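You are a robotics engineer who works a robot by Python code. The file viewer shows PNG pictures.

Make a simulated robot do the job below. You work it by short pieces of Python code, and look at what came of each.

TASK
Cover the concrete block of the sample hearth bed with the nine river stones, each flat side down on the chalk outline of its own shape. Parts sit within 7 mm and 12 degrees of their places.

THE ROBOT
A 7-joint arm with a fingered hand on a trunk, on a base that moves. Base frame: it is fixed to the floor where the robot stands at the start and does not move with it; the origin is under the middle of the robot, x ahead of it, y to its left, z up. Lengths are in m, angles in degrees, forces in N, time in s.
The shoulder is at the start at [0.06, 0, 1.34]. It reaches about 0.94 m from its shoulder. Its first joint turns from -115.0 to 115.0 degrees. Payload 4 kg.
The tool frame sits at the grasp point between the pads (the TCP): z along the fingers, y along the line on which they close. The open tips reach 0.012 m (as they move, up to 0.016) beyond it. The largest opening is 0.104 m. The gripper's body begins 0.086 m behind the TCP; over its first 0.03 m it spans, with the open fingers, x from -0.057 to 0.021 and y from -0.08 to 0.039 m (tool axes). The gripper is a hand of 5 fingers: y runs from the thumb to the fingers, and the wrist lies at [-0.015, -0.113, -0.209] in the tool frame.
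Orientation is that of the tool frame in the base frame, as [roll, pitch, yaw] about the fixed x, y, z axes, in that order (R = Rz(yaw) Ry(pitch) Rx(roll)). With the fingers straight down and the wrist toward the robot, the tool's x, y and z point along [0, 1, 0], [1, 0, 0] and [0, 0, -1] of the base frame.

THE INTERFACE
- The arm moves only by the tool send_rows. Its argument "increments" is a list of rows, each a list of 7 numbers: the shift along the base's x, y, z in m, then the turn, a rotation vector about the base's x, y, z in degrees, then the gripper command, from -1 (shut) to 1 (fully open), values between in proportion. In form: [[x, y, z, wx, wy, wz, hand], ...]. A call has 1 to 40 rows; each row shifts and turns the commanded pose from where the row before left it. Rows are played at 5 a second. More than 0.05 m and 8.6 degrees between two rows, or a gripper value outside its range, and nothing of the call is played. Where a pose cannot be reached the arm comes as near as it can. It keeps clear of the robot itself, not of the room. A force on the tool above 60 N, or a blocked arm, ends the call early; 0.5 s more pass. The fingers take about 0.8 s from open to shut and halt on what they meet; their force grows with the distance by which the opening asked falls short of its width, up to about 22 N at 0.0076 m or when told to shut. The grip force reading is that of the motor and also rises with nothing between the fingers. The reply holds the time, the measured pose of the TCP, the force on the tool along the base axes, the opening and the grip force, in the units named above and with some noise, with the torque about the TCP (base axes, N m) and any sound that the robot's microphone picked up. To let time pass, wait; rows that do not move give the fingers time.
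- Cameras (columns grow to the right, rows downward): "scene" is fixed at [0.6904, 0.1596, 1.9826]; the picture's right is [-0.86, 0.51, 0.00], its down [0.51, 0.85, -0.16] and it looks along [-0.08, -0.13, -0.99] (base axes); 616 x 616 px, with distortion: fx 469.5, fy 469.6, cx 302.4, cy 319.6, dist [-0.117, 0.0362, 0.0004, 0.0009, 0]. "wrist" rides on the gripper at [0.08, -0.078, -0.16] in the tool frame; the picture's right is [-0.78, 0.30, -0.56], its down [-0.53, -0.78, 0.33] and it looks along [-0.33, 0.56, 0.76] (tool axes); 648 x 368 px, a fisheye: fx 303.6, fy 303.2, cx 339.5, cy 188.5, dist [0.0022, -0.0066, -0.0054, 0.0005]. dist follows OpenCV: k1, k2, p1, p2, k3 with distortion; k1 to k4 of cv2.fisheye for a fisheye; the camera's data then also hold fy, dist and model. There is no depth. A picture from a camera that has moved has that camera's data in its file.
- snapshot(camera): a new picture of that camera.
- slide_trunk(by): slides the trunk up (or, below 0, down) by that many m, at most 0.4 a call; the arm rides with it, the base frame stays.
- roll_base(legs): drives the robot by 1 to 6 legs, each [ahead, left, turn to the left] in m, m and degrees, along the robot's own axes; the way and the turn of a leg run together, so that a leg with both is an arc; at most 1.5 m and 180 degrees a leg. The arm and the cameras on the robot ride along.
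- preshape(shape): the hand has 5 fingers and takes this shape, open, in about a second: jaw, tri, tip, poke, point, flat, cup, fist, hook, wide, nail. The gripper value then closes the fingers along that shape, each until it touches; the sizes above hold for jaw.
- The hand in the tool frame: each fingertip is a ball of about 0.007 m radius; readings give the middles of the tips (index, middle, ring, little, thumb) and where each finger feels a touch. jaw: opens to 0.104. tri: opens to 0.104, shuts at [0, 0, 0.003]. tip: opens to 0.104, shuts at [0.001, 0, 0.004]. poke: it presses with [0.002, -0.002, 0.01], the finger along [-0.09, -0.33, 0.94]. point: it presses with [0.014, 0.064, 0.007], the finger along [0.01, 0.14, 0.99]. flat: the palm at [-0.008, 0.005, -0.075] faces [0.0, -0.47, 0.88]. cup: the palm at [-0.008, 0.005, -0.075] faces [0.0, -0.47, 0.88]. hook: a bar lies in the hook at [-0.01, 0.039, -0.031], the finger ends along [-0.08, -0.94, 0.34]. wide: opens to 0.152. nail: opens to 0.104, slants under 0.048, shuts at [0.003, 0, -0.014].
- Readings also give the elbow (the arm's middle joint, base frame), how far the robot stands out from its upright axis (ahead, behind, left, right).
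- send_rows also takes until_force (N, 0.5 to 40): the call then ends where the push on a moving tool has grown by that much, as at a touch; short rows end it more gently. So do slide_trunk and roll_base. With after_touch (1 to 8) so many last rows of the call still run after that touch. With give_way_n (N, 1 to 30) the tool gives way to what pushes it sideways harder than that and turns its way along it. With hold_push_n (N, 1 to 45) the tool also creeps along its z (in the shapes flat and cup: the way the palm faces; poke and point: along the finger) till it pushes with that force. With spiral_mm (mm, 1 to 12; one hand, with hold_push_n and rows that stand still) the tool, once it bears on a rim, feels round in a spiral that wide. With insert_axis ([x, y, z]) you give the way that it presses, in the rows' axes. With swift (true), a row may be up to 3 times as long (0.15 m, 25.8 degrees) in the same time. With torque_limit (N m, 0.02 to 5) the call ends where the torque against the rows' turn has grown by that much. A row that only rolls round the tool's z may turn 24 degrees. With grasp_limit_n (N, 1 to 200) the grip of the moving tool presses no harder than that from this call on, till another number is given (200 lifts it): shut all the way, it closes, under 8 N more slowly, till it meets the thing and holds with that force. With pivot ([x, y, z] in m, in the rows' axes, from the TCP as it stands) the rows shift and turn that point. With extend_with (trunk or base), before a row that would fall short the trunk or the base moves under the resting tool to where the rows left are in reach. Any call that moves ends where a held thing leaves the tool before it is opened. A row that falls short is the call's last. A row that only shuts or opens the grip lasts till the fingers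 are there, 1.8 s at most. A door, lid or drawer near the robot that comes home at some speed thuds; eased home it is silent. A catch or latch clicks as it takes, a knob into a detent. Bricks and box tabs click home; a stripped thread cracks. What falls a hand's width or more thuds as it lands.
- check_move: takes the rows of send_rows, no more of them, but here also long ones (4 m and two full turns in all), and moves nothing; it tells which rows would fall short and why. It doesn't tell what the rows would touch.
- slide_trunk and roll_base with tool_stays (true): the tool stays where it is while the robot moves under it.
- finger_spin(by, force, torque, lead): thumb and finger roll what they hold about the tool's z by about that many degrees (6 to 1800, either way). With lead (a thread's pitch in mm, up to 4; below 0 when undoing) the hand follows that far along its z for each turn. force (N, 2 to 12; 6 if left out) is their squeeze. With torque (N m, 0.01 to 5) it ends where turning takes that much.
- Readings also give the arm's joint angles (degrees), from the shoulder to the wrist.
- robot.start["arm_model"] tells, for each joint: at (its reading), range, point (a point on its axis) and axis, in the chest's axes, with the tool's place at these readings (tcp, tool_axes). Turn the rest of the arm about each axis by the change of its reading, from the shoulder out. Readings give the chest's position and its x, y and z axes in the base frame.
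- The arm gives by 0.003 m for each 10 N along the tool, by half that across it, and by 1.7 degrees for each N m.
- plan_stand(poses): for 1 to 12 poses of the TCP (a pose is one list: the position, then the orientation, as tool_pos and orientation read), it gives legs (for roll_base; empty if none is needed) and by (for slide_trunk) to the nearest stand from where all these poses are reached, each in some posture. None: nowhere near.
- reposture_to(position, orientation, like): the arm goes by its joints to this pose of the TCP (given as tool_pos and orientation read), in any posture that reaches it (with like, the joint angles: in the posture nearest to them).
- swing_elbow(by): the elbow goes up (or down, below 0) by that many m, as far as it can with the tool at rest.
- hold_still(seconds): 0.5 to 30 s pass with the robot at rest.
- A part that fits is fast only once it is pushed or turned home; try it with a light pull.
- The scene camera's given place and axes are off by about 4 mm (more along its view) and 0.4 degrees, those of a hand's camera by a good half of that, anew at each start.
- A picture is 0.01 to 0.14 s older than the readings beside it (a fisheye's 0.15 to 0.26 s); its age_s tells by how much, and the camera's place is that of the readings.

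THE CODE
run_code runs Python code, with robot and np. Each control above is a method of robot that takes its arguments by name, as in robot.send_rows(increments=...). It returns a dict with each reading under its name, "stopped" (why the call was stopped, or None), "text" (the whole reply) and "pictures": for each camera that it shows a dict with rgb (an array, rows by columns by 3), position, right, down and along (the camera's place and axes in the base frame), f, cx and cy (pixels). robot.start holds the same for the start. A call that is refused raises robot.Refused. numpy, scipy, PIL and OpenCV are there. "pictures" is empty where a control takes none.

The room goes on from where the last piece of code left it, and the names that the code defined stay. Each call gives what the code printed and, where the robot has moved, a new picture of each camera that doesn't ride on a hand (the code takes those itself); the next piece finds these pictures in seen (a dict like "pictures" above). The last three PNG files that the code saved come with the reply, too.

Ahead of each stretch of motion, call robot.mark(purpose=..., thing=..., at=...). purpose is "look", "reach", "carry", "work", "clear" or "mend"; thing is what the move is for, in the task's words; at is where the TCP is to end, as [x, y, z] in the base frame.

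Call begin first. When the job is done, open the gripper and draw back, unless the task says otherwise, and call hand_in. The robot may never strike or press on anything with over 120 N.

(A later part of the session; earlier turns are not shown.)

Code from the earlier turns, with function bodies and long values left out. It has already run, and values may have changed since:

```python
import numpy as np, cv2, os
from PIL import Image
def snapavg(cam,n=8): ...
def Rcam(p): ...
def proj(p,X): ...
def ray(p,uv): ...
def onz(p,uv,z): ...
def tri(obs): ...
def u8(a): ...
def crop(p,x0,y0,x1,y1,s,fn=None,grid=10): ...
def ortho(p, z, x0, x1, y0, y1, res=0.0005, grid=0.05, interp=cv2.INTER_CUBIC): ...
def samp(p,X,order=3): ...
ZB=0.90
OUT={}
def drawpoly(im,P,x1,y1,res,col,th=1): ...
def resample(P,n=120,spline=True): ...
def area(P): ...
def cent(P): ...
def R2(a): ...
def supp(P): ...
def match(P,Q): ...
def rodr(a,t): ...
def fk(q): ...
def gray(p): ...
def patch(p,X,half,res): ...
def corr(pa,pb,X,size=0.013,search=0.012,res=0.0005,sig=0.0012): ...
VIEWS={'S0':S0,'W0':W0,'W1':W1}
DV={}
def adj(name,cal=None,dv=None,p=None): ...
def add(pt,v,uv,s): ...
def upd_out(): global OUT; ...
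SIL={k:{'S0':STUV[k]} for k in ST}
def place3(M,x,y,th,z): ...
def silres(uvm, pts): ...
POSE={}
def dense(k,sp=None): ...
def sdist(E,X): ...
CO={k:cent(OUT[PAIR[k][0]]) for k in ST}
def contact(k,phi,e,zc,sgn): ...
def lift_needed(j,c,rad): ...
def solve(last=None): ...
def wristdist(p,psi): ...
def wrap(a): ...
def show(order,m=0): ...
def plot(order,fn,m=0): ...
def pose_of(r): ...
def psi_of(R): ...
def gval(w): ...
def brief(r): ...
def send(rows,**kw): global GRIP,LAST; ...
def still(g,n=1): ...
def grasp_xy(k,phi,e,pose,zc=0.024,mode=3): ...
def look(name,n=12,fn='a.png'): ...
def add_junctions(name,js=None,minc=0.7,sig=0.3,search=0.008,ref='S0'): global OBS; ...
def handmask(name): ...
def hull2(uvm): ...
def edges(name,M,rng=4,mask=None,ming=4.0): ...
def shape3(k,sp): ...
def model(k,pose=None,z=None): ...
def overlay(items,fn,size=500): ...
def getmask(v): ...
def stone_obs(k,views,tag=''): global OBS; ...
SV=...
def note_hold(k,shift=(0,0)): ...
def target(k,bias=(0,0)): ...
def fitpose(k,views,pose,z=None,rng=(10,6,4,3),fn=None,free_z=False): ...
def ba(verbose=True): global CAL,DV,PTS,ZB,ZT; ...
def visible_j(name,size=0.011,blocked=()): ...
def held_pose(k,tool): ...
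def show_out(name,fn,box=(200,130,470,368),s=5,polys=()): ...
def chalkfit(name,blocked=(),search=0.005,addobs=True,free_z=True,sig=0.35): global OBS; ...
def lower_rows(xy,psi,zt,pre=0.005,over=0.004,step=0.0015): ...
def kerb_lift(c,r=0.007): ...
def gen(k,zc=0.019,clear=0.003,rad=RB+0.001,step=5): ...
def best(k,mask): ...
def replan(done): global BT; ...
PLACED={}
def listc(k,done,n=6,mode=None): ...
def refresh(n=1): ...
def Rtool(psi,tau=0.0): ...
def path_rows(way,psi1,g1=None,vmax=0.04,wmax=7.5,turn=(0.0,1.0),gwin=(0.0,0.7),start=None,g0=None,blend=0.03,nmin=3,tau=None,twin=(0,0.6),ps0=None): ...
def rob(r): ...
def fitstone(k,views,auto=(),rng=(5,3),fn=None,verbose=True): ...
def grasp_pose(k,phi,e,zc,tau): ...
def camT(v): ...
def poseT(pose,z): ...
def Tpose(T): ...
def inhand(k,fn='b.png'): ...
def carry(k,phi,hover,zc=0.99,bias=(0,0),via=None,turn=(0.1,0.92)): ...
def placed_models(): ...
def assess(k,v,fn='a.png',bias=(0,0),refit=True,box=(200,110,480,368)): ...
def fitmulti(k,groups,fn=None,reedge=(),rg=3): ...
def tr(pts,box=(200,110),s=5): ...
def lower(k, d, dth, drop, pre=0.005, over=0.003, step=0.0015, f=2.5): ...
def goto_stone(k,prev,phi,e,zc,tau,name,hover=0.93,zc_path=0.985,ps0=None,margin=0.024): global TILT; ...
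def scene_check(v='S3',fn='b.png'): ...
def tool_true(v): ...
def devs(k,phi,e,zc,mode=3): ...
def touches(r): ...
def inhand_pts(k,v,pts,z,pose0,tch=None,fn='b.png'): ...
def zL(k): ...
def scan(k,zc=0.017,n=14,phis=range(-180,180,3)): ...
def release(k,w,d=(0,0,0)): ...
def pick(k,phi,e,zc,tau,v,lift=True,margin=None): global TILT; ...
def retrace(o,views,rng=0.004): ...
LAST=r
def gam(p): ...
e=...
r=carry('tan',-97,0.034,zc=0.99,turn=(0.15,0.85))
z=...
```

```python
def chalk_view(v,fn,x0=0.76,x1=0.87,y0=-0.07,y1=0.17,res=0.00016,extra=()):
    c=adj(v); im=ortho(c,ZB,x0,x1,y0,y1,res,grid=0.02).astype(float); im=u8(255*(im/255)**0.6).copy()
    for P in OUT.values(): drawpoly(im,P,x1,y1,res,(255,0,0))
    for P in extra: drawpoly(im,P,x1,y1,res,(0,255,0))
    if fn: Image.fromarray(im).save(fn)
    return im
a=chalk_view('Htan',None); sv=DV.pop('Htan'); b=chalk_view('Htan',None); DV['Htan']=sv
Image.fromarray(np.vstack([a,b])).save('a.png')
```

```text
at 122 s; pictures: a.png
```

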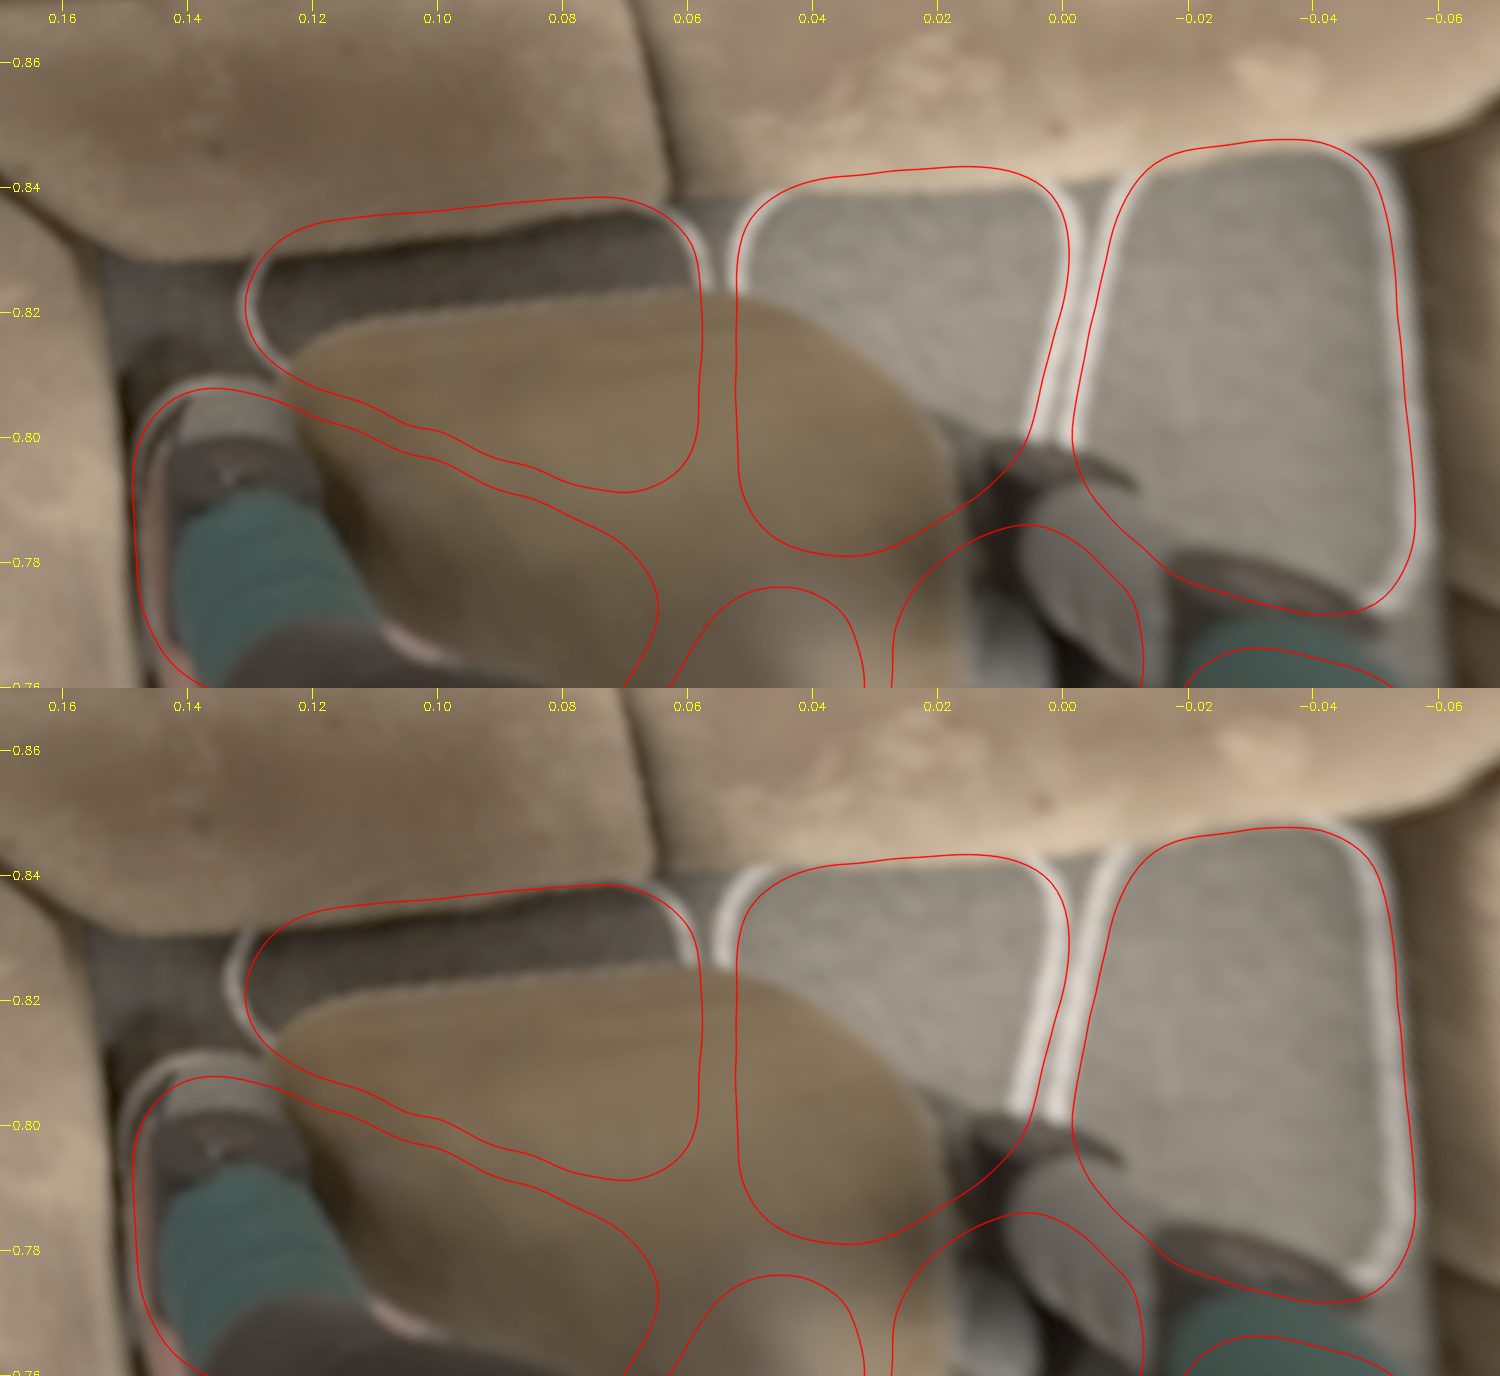

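```python
r=lower('tan',(1.3,-0.8),-0.2,z-ZB,pre=0.006,f=3.0)
ps,p2,z=assess('tan','Ptan',refit=False)
scan('black',n=6)
```

```text
stopped: stopped in row 14: the force on the tool changed by as much as was asked; the commanded pose now lies on the row's line, as far along as the tool got
clock: 125.6
tool_pos: [0.8194, 0.0955, 0.9197]
orientation: [-179.8, 0.2, -6.8]
ft_force: [-1.4, -1.0, -1.7]
wrist_torque: [0.01, -0.04, -0.01]
grip_width: 0.0718
grasp_force: 21.6
fingertips: [[0.0087, 0.0422, 0.0042], [-0.009, 0.0435, 0.0038], [-0.0247, -0.0049, -0.0649], [-0.0371, -0.0056, -0.0701], [-0.0003, -0.0428, 0.0029]]
touch: [[0.0086, 0.0378, 0.0058], [-0.0094, 0.0387, 0.0037], -, -, [-0.0007, -0.0375, 0.0045]]
joint angles: [-59.7, 95.0, -61.2, 76.3, 45.9, 60.9, 100.4]
joints allow a turn about the tool's z of: [90.0, -360.0]
trunk travel left (down, up): [-0.912, 0.078]
stopped in row 14: the force on the tool changed by as much as was asked; the commanded pose now lies on the row's line, as far along as the tool got
expected touch z 0.9197
Ptan chalk n 99 of 100 shift,rot,dz,off [ 0.68 -0.05 -0.12  0.    0.35] sd [0.17 0.07 0.18 0.01 0.07] apparent [ 0.7 -0. ] at [ 0.81  -0.023] rms 0.59
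stone minus outline (carried fit, refit) [-0.3  0.7  0.1] [-0.3  0.7  0.1] bottom above block 1.3
q,phi,pick,e,w,dev,clear,kerb (np.float64(0.39), 93, 157, 1, 55, [-2, 14, -6], np.float64(3.5), [5.4, 0.0, 0.0])
q,phi,pick,e,w,dev,clear,kerb (np.float64(0.79), -81, -17, -5, 56, [3, 4, 4], np.float64(4.2), [0.0, 5.4, 5.4])
q,phi,pick,e,w,dev,clear,kerb (np.float64(1.66), -90, -26, -6, 55, [7, -4, -5], np.float64(9.5), [0.0, 5.4, 5.4])
q,phi,pick,e,w,dev,clear,kerb (np.float64(2.12), 84, 148, 1, 54, [-11, 6, 1], np.float64(9.6), [5.4, 0.0, 0.0])
q,phi,pick,e,w,dev,clear,kerb (np.float64(3.02), -99, -35, -4, 57, [2, -12, -14], np.float64(17.2), [0.0, 5.4, 5.4])
q,phi,pick,e,w,dev,clear,kerb (np.float64(3.67), -72, -8, -1, 59, [7, 13, 12], np.float64(1.7), [0.0, 5.4, 5.4])
at 126 s; pictures: scene, a.png
```

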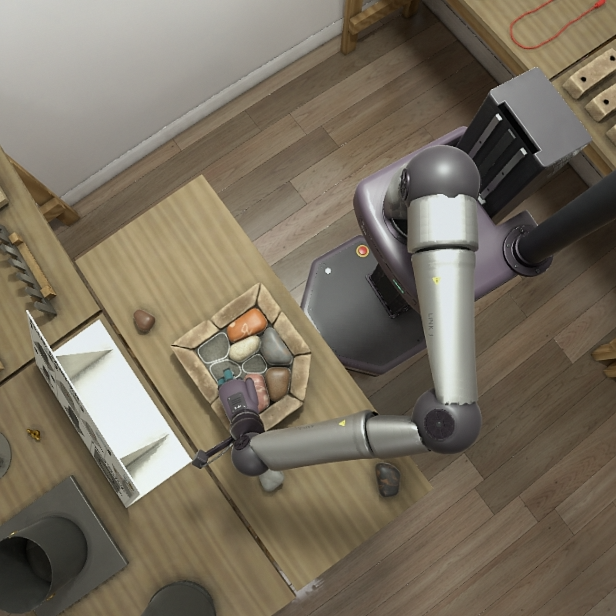

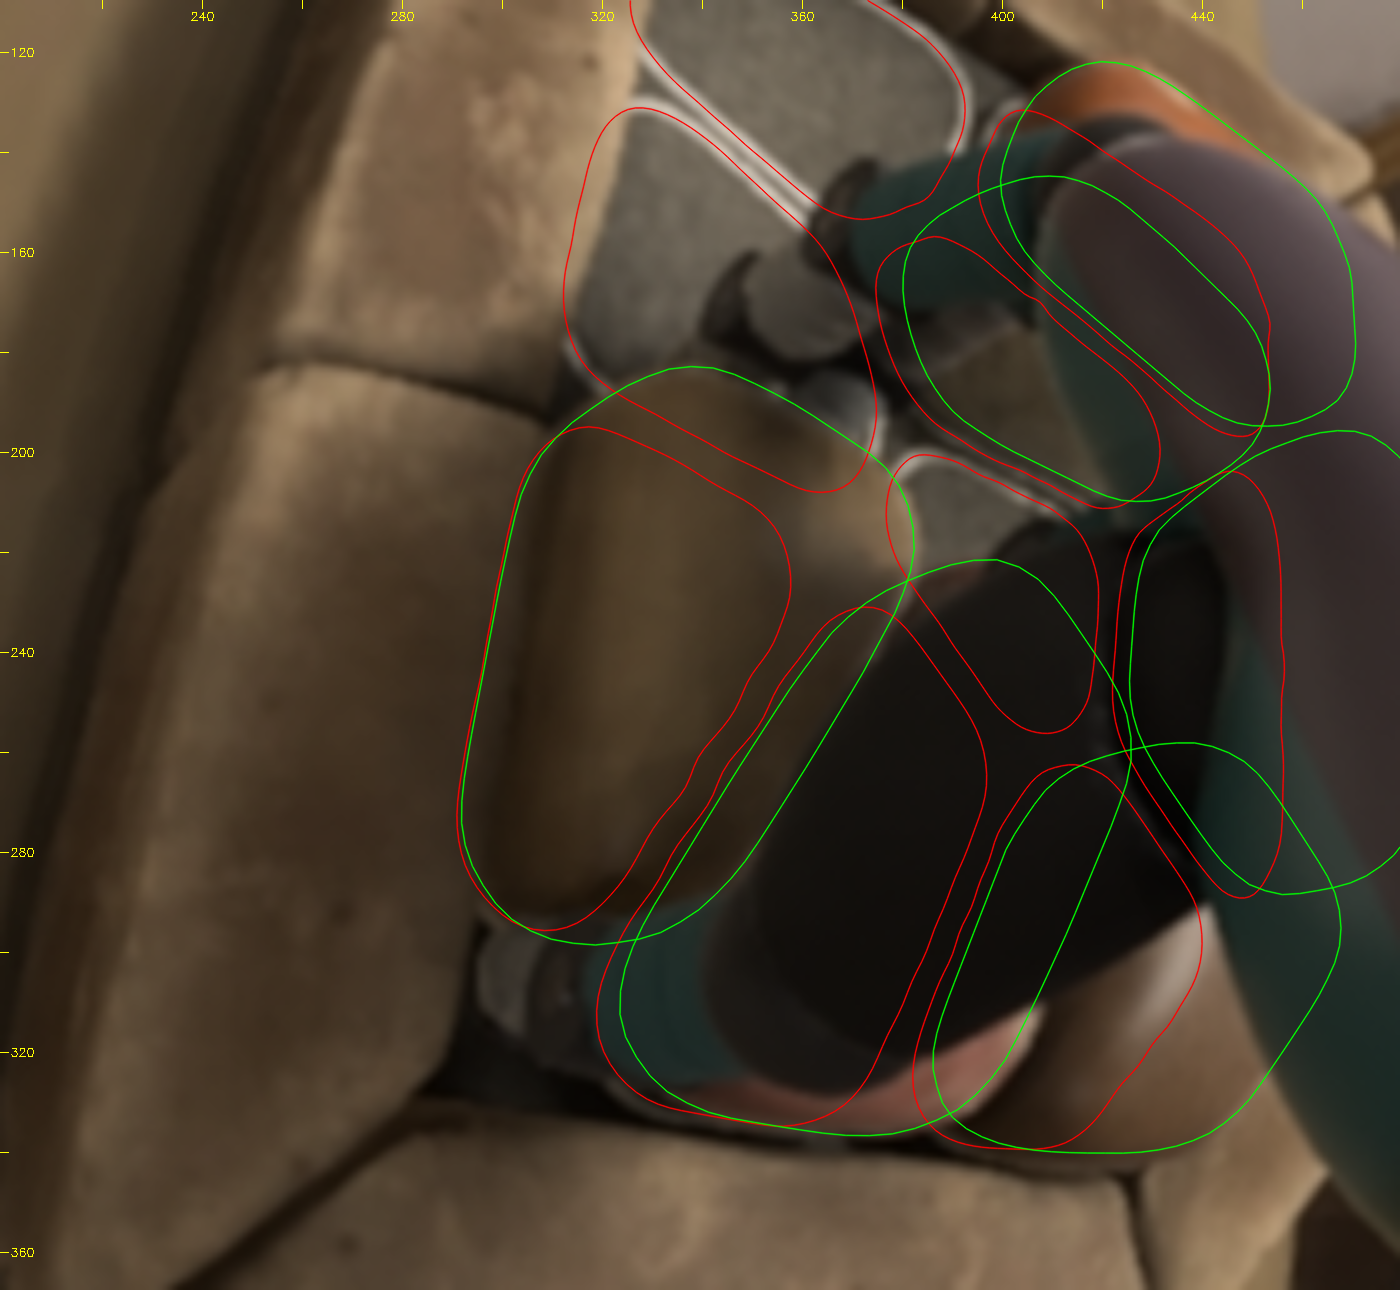

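```python
for phi in (-88,-85,-82): print(phi,[(e,devs('black',phi,e*1e-3,0.016)) for e in (-7,-6,-5,-4,-3)])
r=release('tan',0.084,(0,0,-0.0005))
r=goto_stone('black','tan',-85,-0.005,0.016,-7,'W9',hover=0.933)
VIEWS['S3']=snapavg('scene',6); scene_check()
```

```text
-88 [(-7, [6, -2, -3]), (-6, [8, -2, -3]), (-5, [9, -3, -3]), (-4, [10, -3, -3]), (-3, [11, -3, -3])]
-85 [(-7, [2, 1, 0]), (-6, [7, 0, 0]), (-5, [9, 0, 0]), (-4, [11, 0, 0]), (-3, [12, 0, 0])]
-82 [(-7, [-2, 3, 3]), (-6, [1, 3, 3]), (-5, [5, 3, 3]), (-4, [10, 3, 3]), (-3, [12, 3, 3])]
stopped: None
clock: 127.2
tool_pos: [0.821, 0.0957, 0.9197]
orientation: [-179.7, 0.1, -6.8]
ft_force: [0.1, 0.0, 0.1]
wrist_torque: [0.0, 0.0, 0.02]
grip_width: 0.0857
grasp_force: 0.0
fingertips: [[0.0082, 0.0489, 0.0039], [-0.0087, 0.0485, 0.0042], [-0.0248, -0.0061, -0.0574], [-0.0379, -0.0078, -0.0638], [-0.0001, -0.0504, 0.0029]]
joint angles: [-59.7, 95.1, -61.2, 76.1, 45.9, 60.9, 100.4]
joints allow a turn about the tool's z of: [90.0, -360.0]
trunk travel left (down, up): [-0.912, 0.078]
17 psi -21.4 every row is in reach
stopped: None
clock: 132.2
tool_pos: [0.6129, 0.4312, 0.931]
orientation: [172.9, -0.1, 68.7]
ft_force: [-0.1, -0.2, 0.5]
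wrist_torque: [0.0, -0.01, -0.01]
grip_width: 0.0804
grasp_force: 0.0
fingertips: [[0.0079, 0.0464, 0.004], [-0.0082, 0.0465, 0.004], [-0.0253, -0.006, -0.0549], [-0.0365, -0.008, -0.0612], [-0.0002, -0.0471, 0.0027]]
joint angles: [-92.6, 76.7, -25.2, 82.1, -29.3, 38.8, 130.5]
joints allow a turn about the tool's z of: [100.0, -30.0]
trunk travel left (down, up): [-0.92, 0.07]
at 132 s; pictures: scene, a.png, b.png
```

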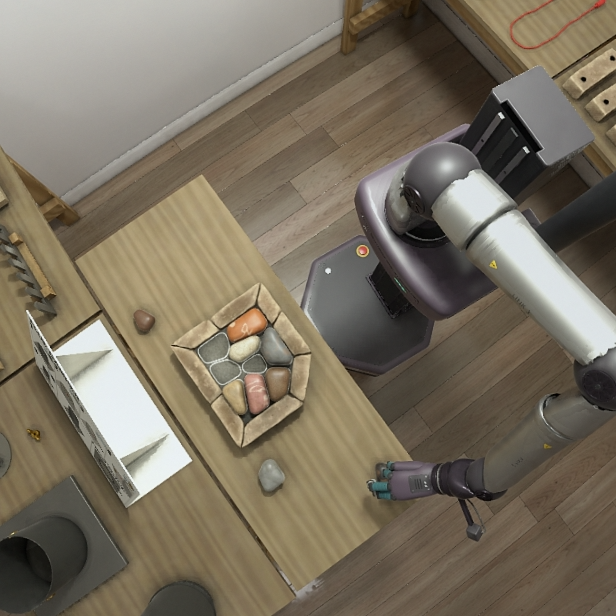

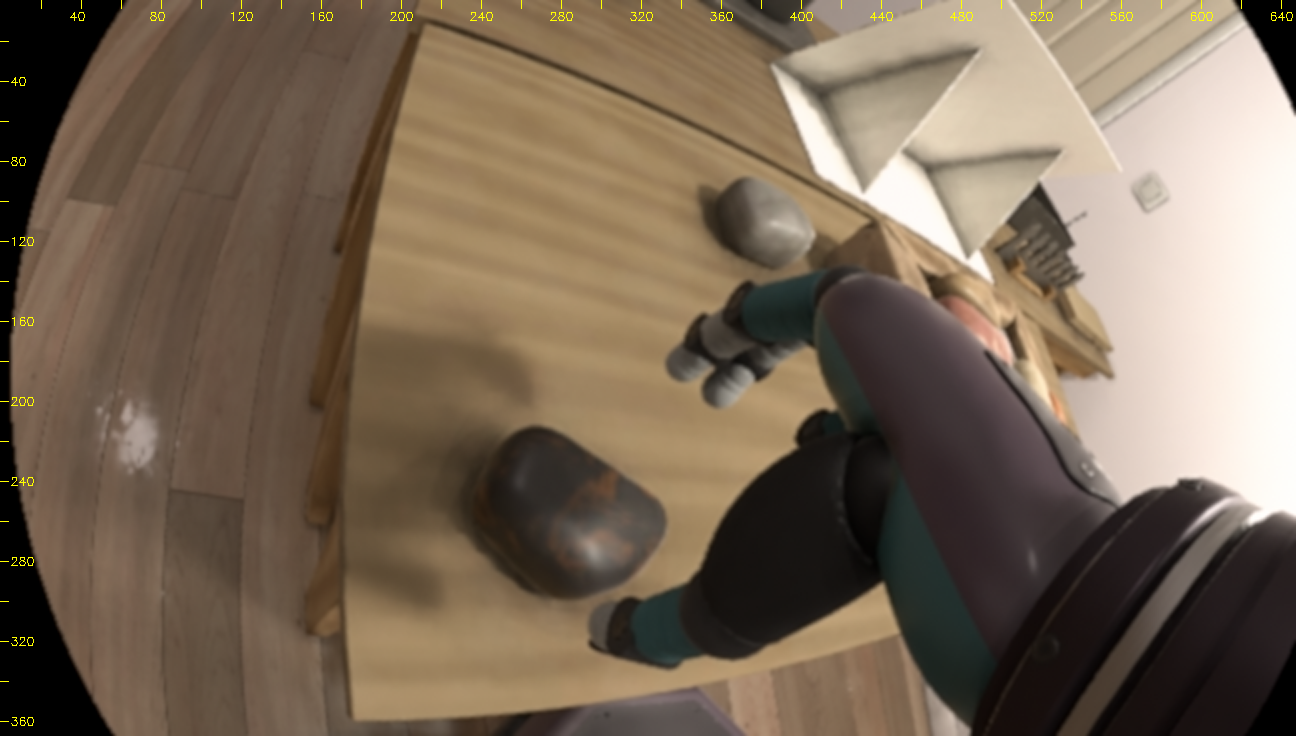

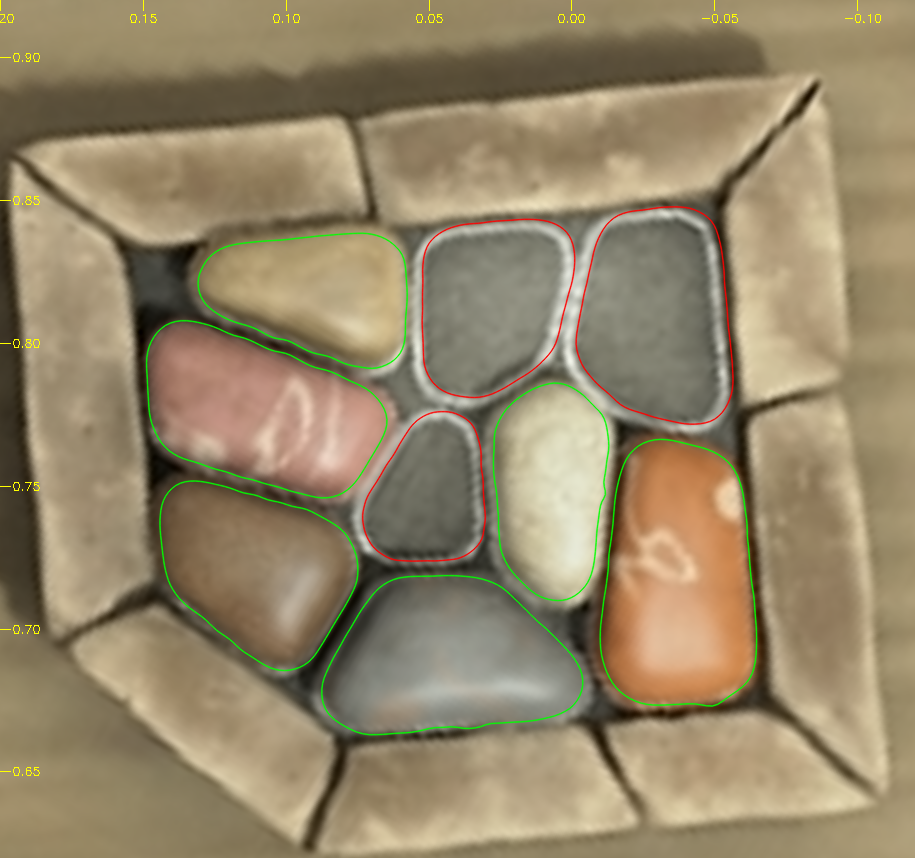

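```python
add('Tl','W9',(176.5,360),0.8); add('Tf','S0',(296,591),0.8); add('Tf','W9',(212.5,12),0.8)
for k in ['black','lgrey']:
    SV[k]=SV[k]+['W9']; fitstone(k,SV[k],auto=['W9'],rng=(5,3))
refresh(1)
overlay([(v,model('black'),SIL['black'][v]) for v in SV['black']]+[('W9',model('lgrey'),SIL['lgrey']['W9'])],'b.png',450)
print(tool_true('W9')[0],VIEWS['W9']['tool'][0])
print(fitpose('black',['W9'],POSE['black'],rng=(3,))[0],POSE['black'])
```

```text
black [618.31 434.16  63.37  37.05  17.72   3.29   0.09   0.52   2.1    0.97] rms 0.64
lgrey [846.02 286.92  92.57  42.13  18.78   3.46   0.19   1.22  -2.96  -0.58] rms 0.5
scene [ 1.9 -1.  -1.6] [ 0.08 -0.17  0.08] wrist [-0.5  1.1  2.3] [0.11 0.08 0.06] sd [0.8 0.6 1.1]
ZB 0.8991 1.3 ZT 0.8484 1.4 J0 [0.783  0.0542 0.8991] [0.5 0.5 1.4]
{'W0': 0.57, 'W1': 0.33, 'H2': 0.15, 'W4': 0.56, 'W7': 1.07, 'W6': 0.83, 'W9': 0.29, 'P1': 0.22, 'W3': 0.12, 'W5': 0.64, 'W2': 0.17, 'W8': 0.07, 'S0': 0.29}
small [ 929.79 -187.39  -63.01   37.15   15.49    2.88    0.1    -0.27   -0.45    1.94] rms 0.46
lgrey [846.03 287.26  92.73  44.09  17.18   3.29   0.23   1.29  -3.11  -0.48] rms 0.42
black [618.57 434.38  63.02  39.51  15.5    3.36   0.13   0.54   1.97   0.46] rms 0.46
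[0.61357232 0.43127234 0.93114195] [0.6129 0.4312 0.931 ]
black pose [ 0.6184  0.4342 62.2394] z 0.8484 rms 0.55
[ 0.61839335  0.43421602 62.23943813] [ 0.61856695  0.43438261 63.01616994]
at 132 s; pictures: b.png
```

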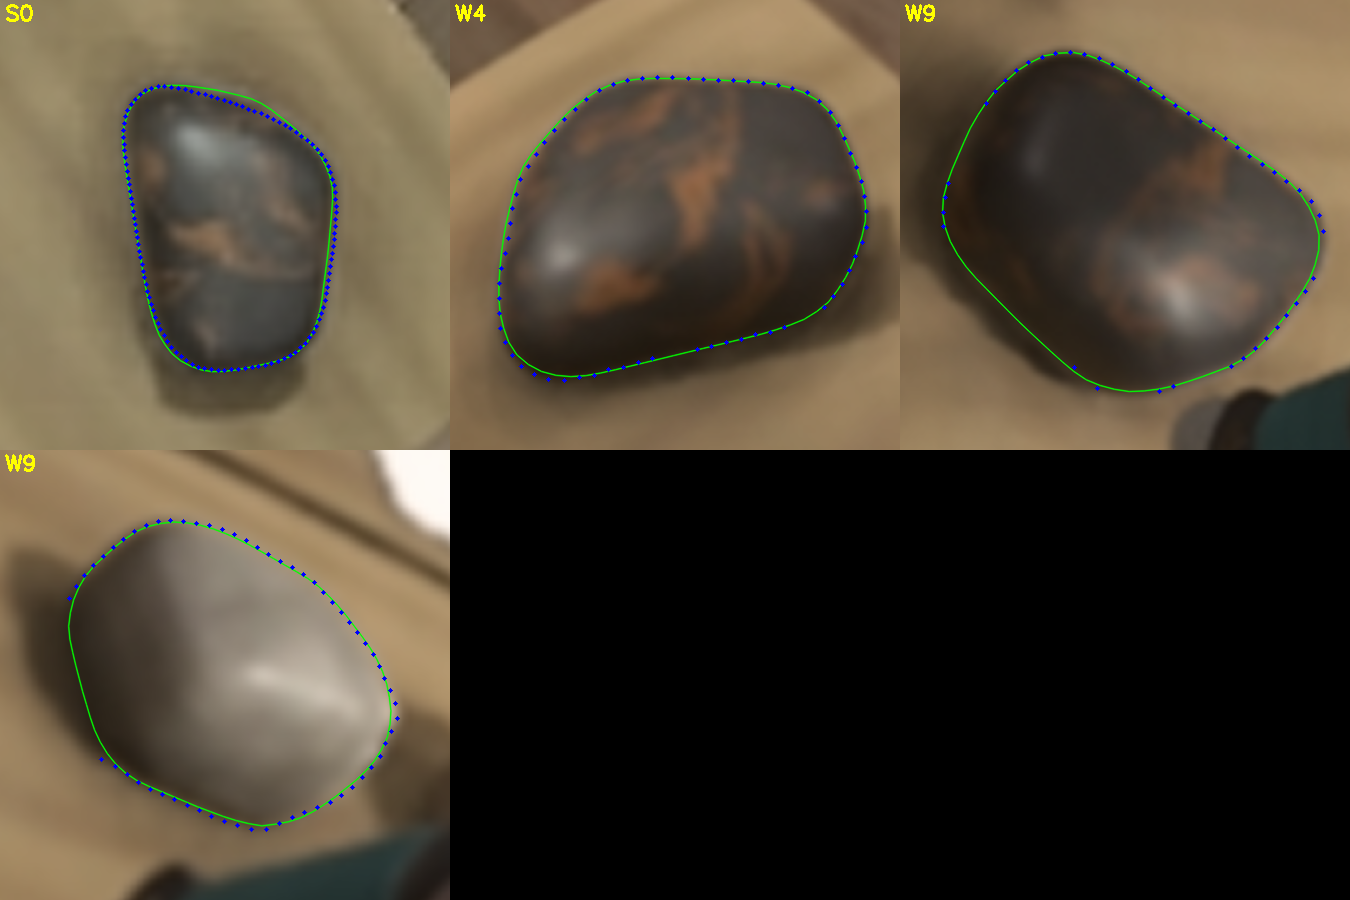

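```python
r=pick('black',-84,-0.0055,0.017,-7,'W9')
del SV['black']
```

```text
grasp [0.6135 0.4304 0.8689] -21.0 0.0549
stopped: None
clock: 135.9
tool_pos: [0.6128, 0.4296, 0.8695]
orientation: [173.2, 0.2, 68.8]
ft_force: [0.6, -0.8, -0.1]
mean force: [0.37, -0.11, -0.1]
wrist_torque: [0.0, 0.0, -0.08]
grip_width: 0.046
grasp_force: 22.4
fingertips: [[0.0094, 0.0323, 0.0041], [-0.0084, 0.0321, 0.0042], [-0.0251, -0.0066, -0.0622], [-0.0357, -0.0089, -0.067], [-0.0001, -0.0334, 0.0034]]
touch: [[0.0093, 0.028, 0.0037], [-0.0084, 0.0272, 0.0045], -, -, [0.0003, -0.0273, 0.0036]]
joint angles: [-91.8, 85.9, -24.8, 75.3, -28.2, 37.4, 132.6]
joints allow a turn about the tool's z of: [90.0, -30.0]
trunk travel left (down, up): [-0.92, 0.07]
stopped: None
clock: 137.4
tool_pos: [0.6137, 0.4309, 0.885]
orientation: [173.3, 0.1, 69.0]
ft_force: [-0.4, -0.1, -3.3]
mean force: [0.07, 0.14, -3.19]
wrist_torque: [-0.06, 0.04, -0.03]
grip_width: 0.0456
grasp_force: 21.9
fingertips: [[0.0094, 0.0323, 0.0041], [-0.0084, 0.0321, 0.0042], [-0.0252, -0.0043, -0.0666], [-0.0371, -0.0058, -0.0699], [-0.0001, -0.0334, 0.0034]]
touch: [[0.0087, 0.0277, 0.0044], [-0.0078, 0.0256, 0.0034], -, -, [0.0003, -0.028, 0.0033]]
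joint angles: [-92.0, 83.5, -25.0, 77.3, -28.2, 37.3, 131.8]
joints allow a turn about the tool's z of: [90.0, -30.0]
trunk travel left (down, up): [-0.92, 0.07]
at 137 s; pictures: scene, a.png
```

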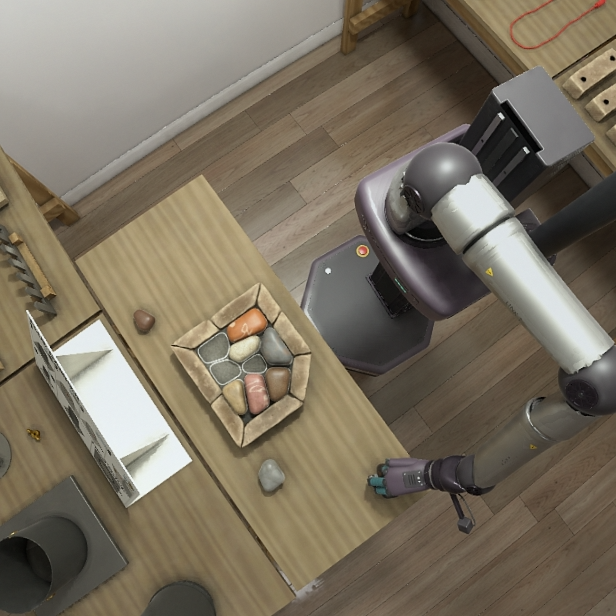

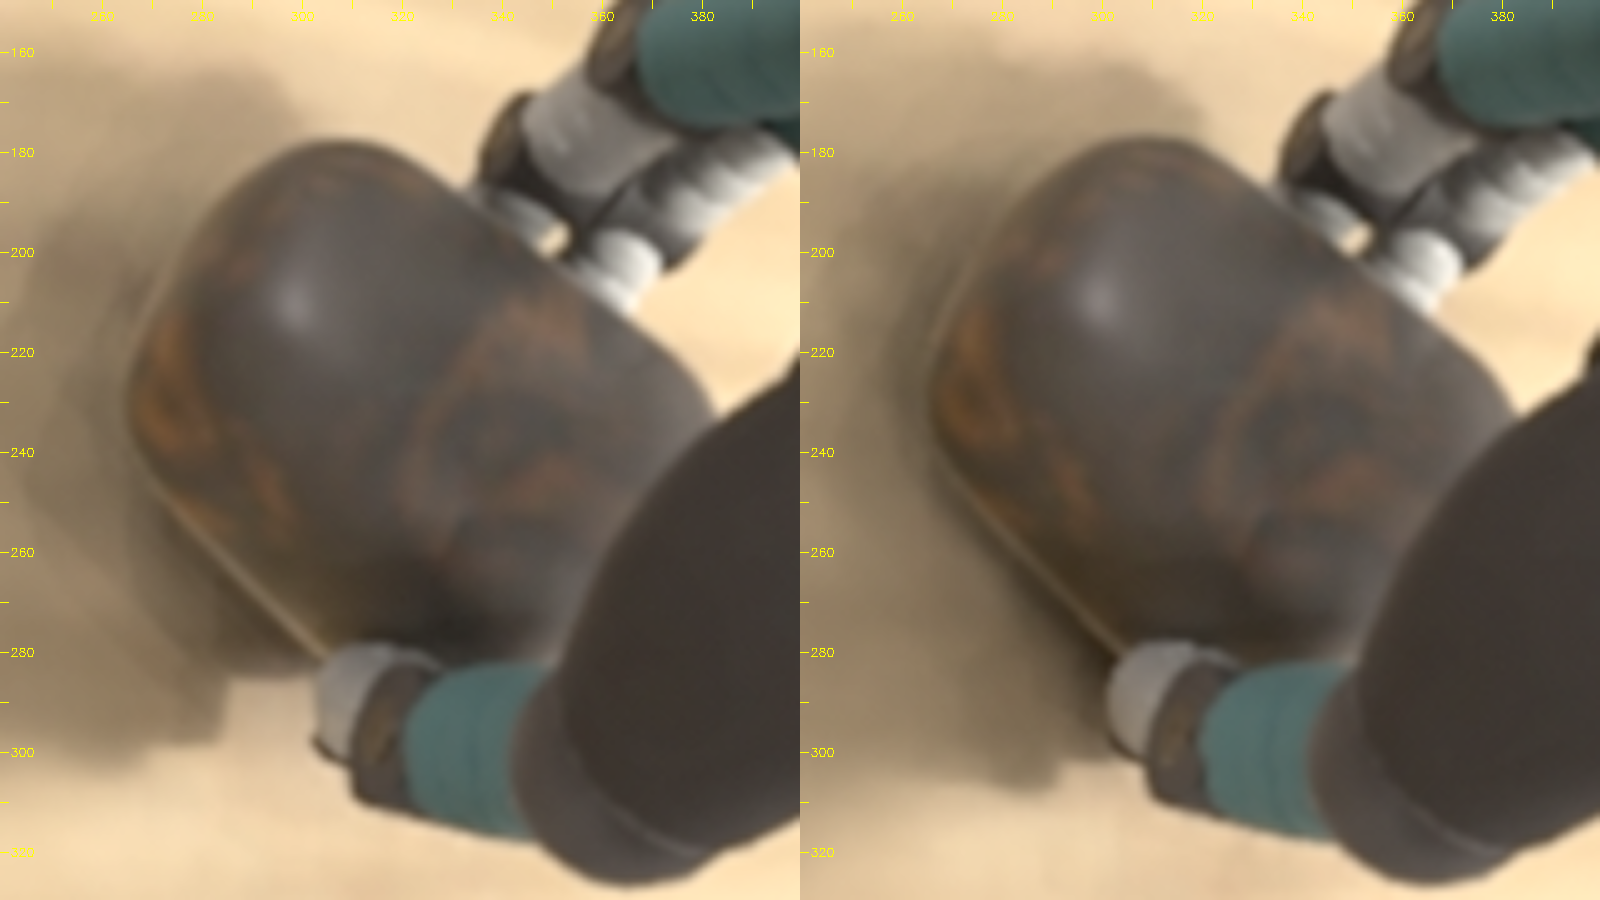

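```python
e=tr([(340,139),(295,148),(250,175),(205,218),(165,280),(135,345),(122,400),(130,455),(160,505),(220,565),(280,625),(315,660),(390,148),(440,180),(510,230),(580,282),(640,327),(690,372),(712,408)],(240,150))
p,zz=inhand_pts('black','Lblack',e,VIEWS['Lblack']['tool'][0][2]-0.021,POSE['black'],touches(LAST))
r=carry('black',-84,0.034,zc=0.995,turn=(0.15,0.88))
if r and not r['stopped']: ps,p2,z=assess('black','Hblack',refit=False)
```

```text
black [ 0.6175  0.4349 63.8072] 0.8642 sd [0.3 0.4 0.7 0.6 0.2] grow 1.4 rms 0.77 touch res [1.9 0.1 0.5] {'off': array([0.0021, 0.0051]), 'dth': np.float64(84.7954), 'h': np.float64(0.0208)}
23 every row is in reach
stopped: None
clock: 142.5
tool_pos: [0.8011, -0.03, 0.9521]
orientation: [172.9, -0.2, 5.2]
ft_force: [0.0, -0.5, -3.2]
wrist_torque: [0.0, 0.01, 0.03]
grip_width: 0.0453
grasp_force: 21.6
fingertips: [[0.0094, 0.0323, 0.0041], [-0.0084, 0.0305, 0.0037], [-0.0252, -0.0043, -0.0666], [-0.0371, -0.0058, -0.0699], [-0.0001, -0.0334, 0.0034]]
touch: [[0.0086, 0.0268, 0.0032], [-0.0072, 0.0268, 0.004], -, -, [0.0002, -0.0281, 0.0027]]
joint angles: [-40.9, 74.7, -34.0, 94.1, -15.4, 32.3, 124.5]
joints allow a turn about the tool's z of: [120.0, -120.0]
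trunk travel left (down, up): [-0.92, 0.07]
Hblack chalk n 149 of 155 shift,rot,dz,off [ 0.94 -0.93 -0.06  0.    0.4 ] sd [0.1  0.08 0.14 0.01 0.06] apparent [ 0.9 -0.9] at [0.804 0.013] rms 0.48
stone minus outline (carried fit, refit) [-1.1 -0.3  0.1] [-1.1 -0.3  0.1] bottom above block 33.3
at 143 s; pictures: scene, b.png, a.png
```

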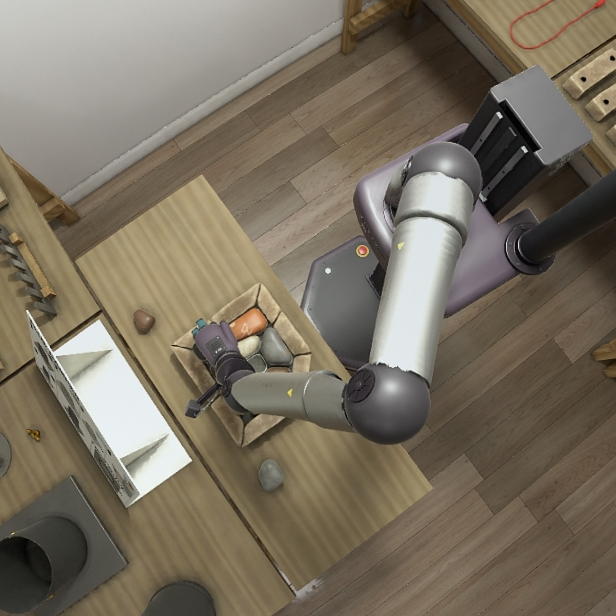

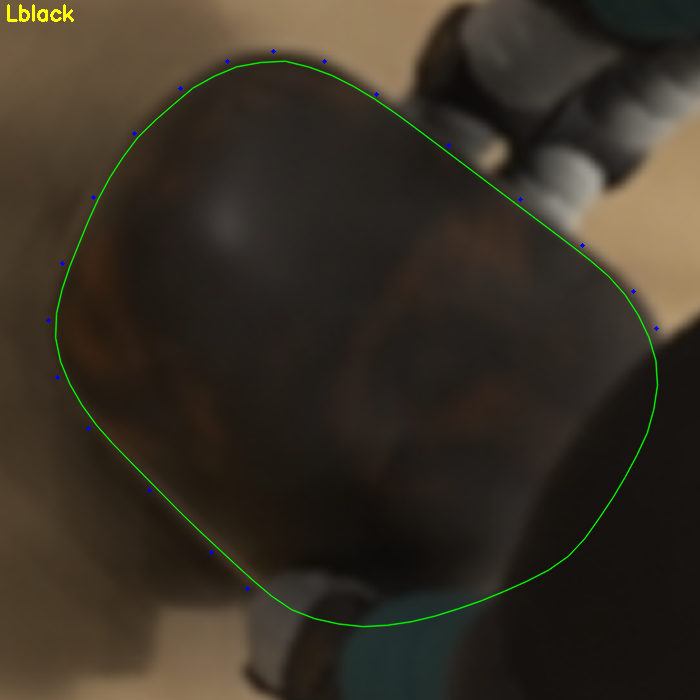

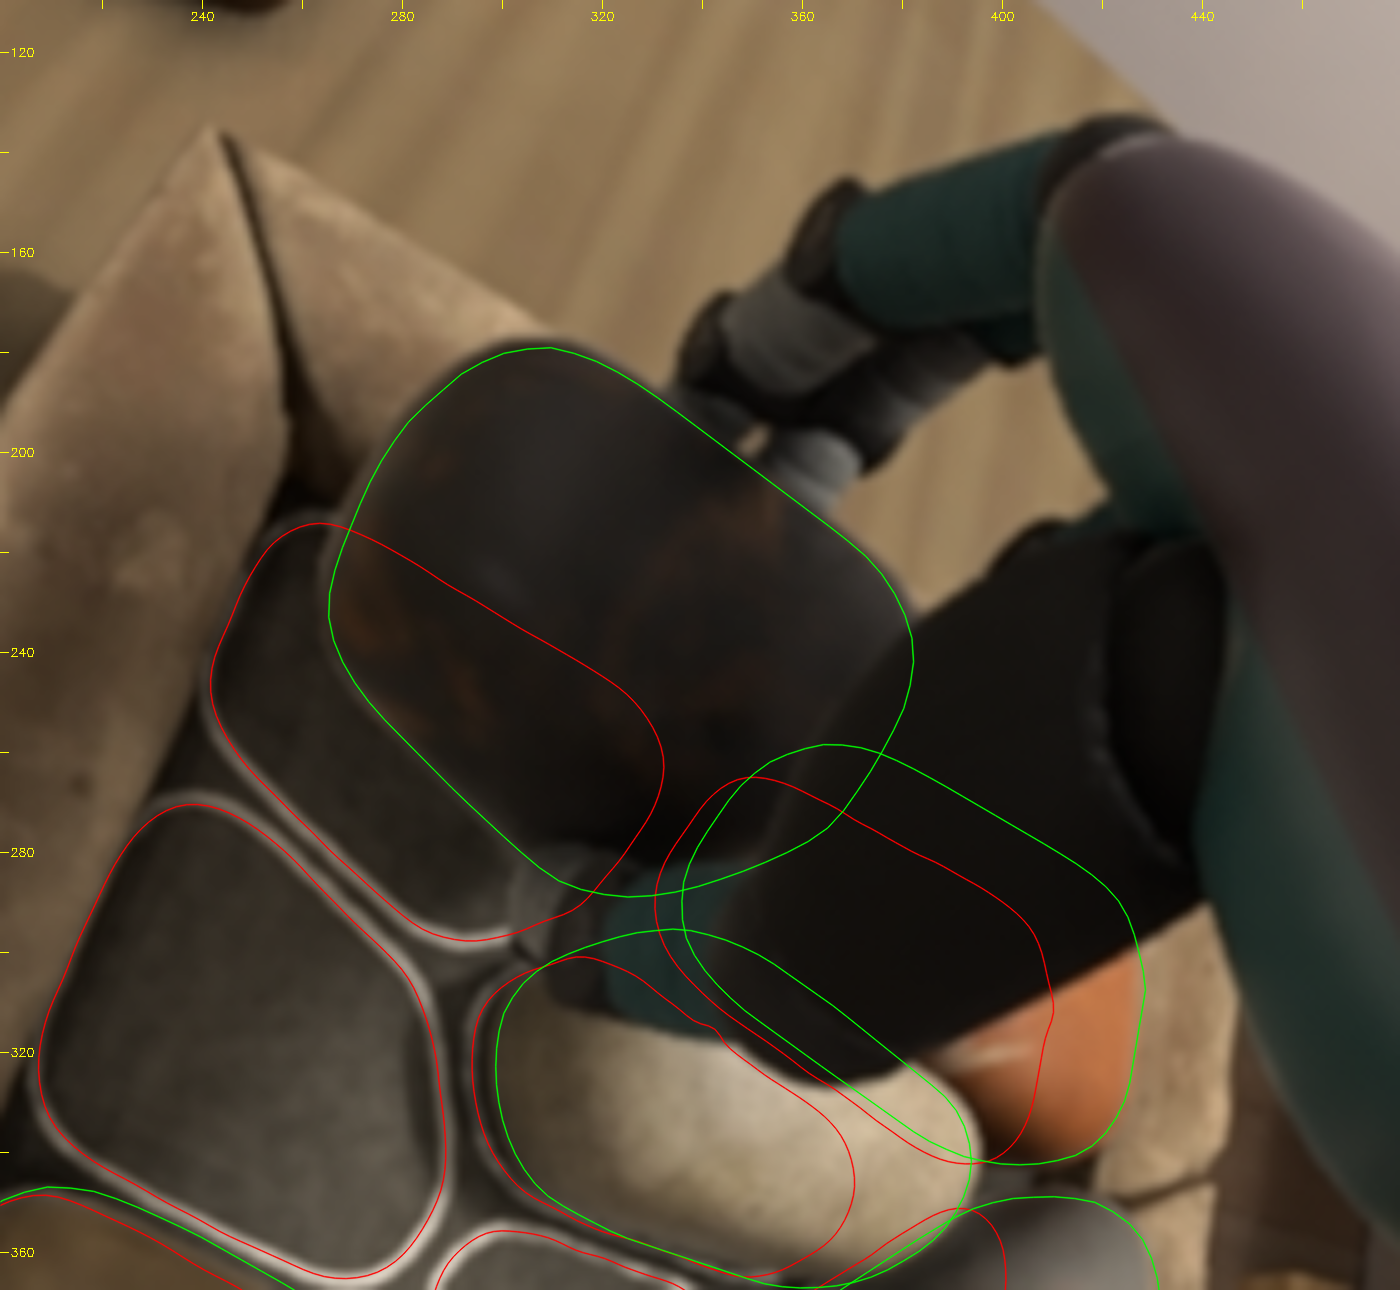

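```python
r=lower('black',(1.0,0.1),-0.1,z-ZB,pre=0.007,f=3.5)
ps,p2,z=assess('black','Pblack',refit=False)
PLACED['black']=np.array([*CO['black'],0.]); scan('lgrey',n=6,zc=0.018); del PLACED['black']
```

```text
stopped: stopped in row 12: the force on the tool changed by as much as was asked; the commanded pose now lies on the row's line, as far along as the tool got
clock: 145.5
tool_pos: [0.8039, -0.0299, 0.9247]
orientation: [172.9, -0.1, 5.2]
ft_force: [-0.1, 0.0, -3.8]
wrist_torque: [0.0, 0.06, -0.01]
grip_width: 0.0453
grasp_force: 21.9
fingertips: [[0.0089, 0.031, 0.0046], [-0.0084, 0.0305, 0.0037], [-0.0252, -0.0043, -0.0666], [-0.0371, -0.0058, -0.0699], [0.0013, -0.0335, 0.0029]]
touch: [[0.0088, 0.0274, 0.0041], [-0.0078, 0.0269, 0.0045], -, -, [-0.0002, -0.0292, 0.0028]]
joint angles: [-40.3, 79.0, -33.4, 90.8, -14.3, 31.9, 125.6]
joints allow a turn about the tool's z of: [110.0, -80.0]
trunk travel left (down, up): [-0.921, 0.069]
stopped in row 12: the force on the tool changed by as much as was asked; the commanded pose now lies on the row's line, as far along as the tool got
expected touch z 0.9188
Pblack chalk n 120 of 122 shift,rot,dz,off [ 2.45  0.86  0.05 -0.    0.34] sd [0.1  0.08 0.14 0.01 0.06] apparent [2.4 0.9] at [0.802 0.018] rms 0.4
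stone minus outline (carried fit, refit) [ 0.1 -0.5  0.1] [ 0.1 -0.5  0.1] bottom above block 3.7
q,phi,pick,e,w,dev,clear,kerb (np.float64(2.51), -6, 87, 5, 66, [-2, -9, -13], np.float64(2.3), [0.0, 4.5, 4.5])
q,phi,pick,e,w,dev,clear,kerb (np.float64(2.51), 150, -117, 4, 72, [-6, 14, -26], np.float64(1.8), [4.5, 0.0, 0.0])
q,phi,pick,e,w,dev,clear,kerb (np.float64(2.83), -27, 66, -2, 72, [-7, 12, -28], np.float64(5.0), [0.0, 4.1, 4.5])
q,phi,pick,e,w,dev,clear,kerb (np.float64(3.38), -15, 78, -1, 69, [-9, -3, -19], np.float64(3.5), [0.0, 4.5, 4.5])
q,phi,pick,e,w,dev,clear,kerb (np.float64(3.54), 141, -126, 2, 72, [0, 27, -19], np.float64(-0.1), [4.1, 0.0, 0.0])
q,phi,pick,e,w,dev,clear,kerb (np.float64(5.45), -36, 57, 0, 72, [6, 18, -31], np.float64(-0.3), [0.0, 2.6, 4.5])
at 145 s; pictures: scene, a.png
```

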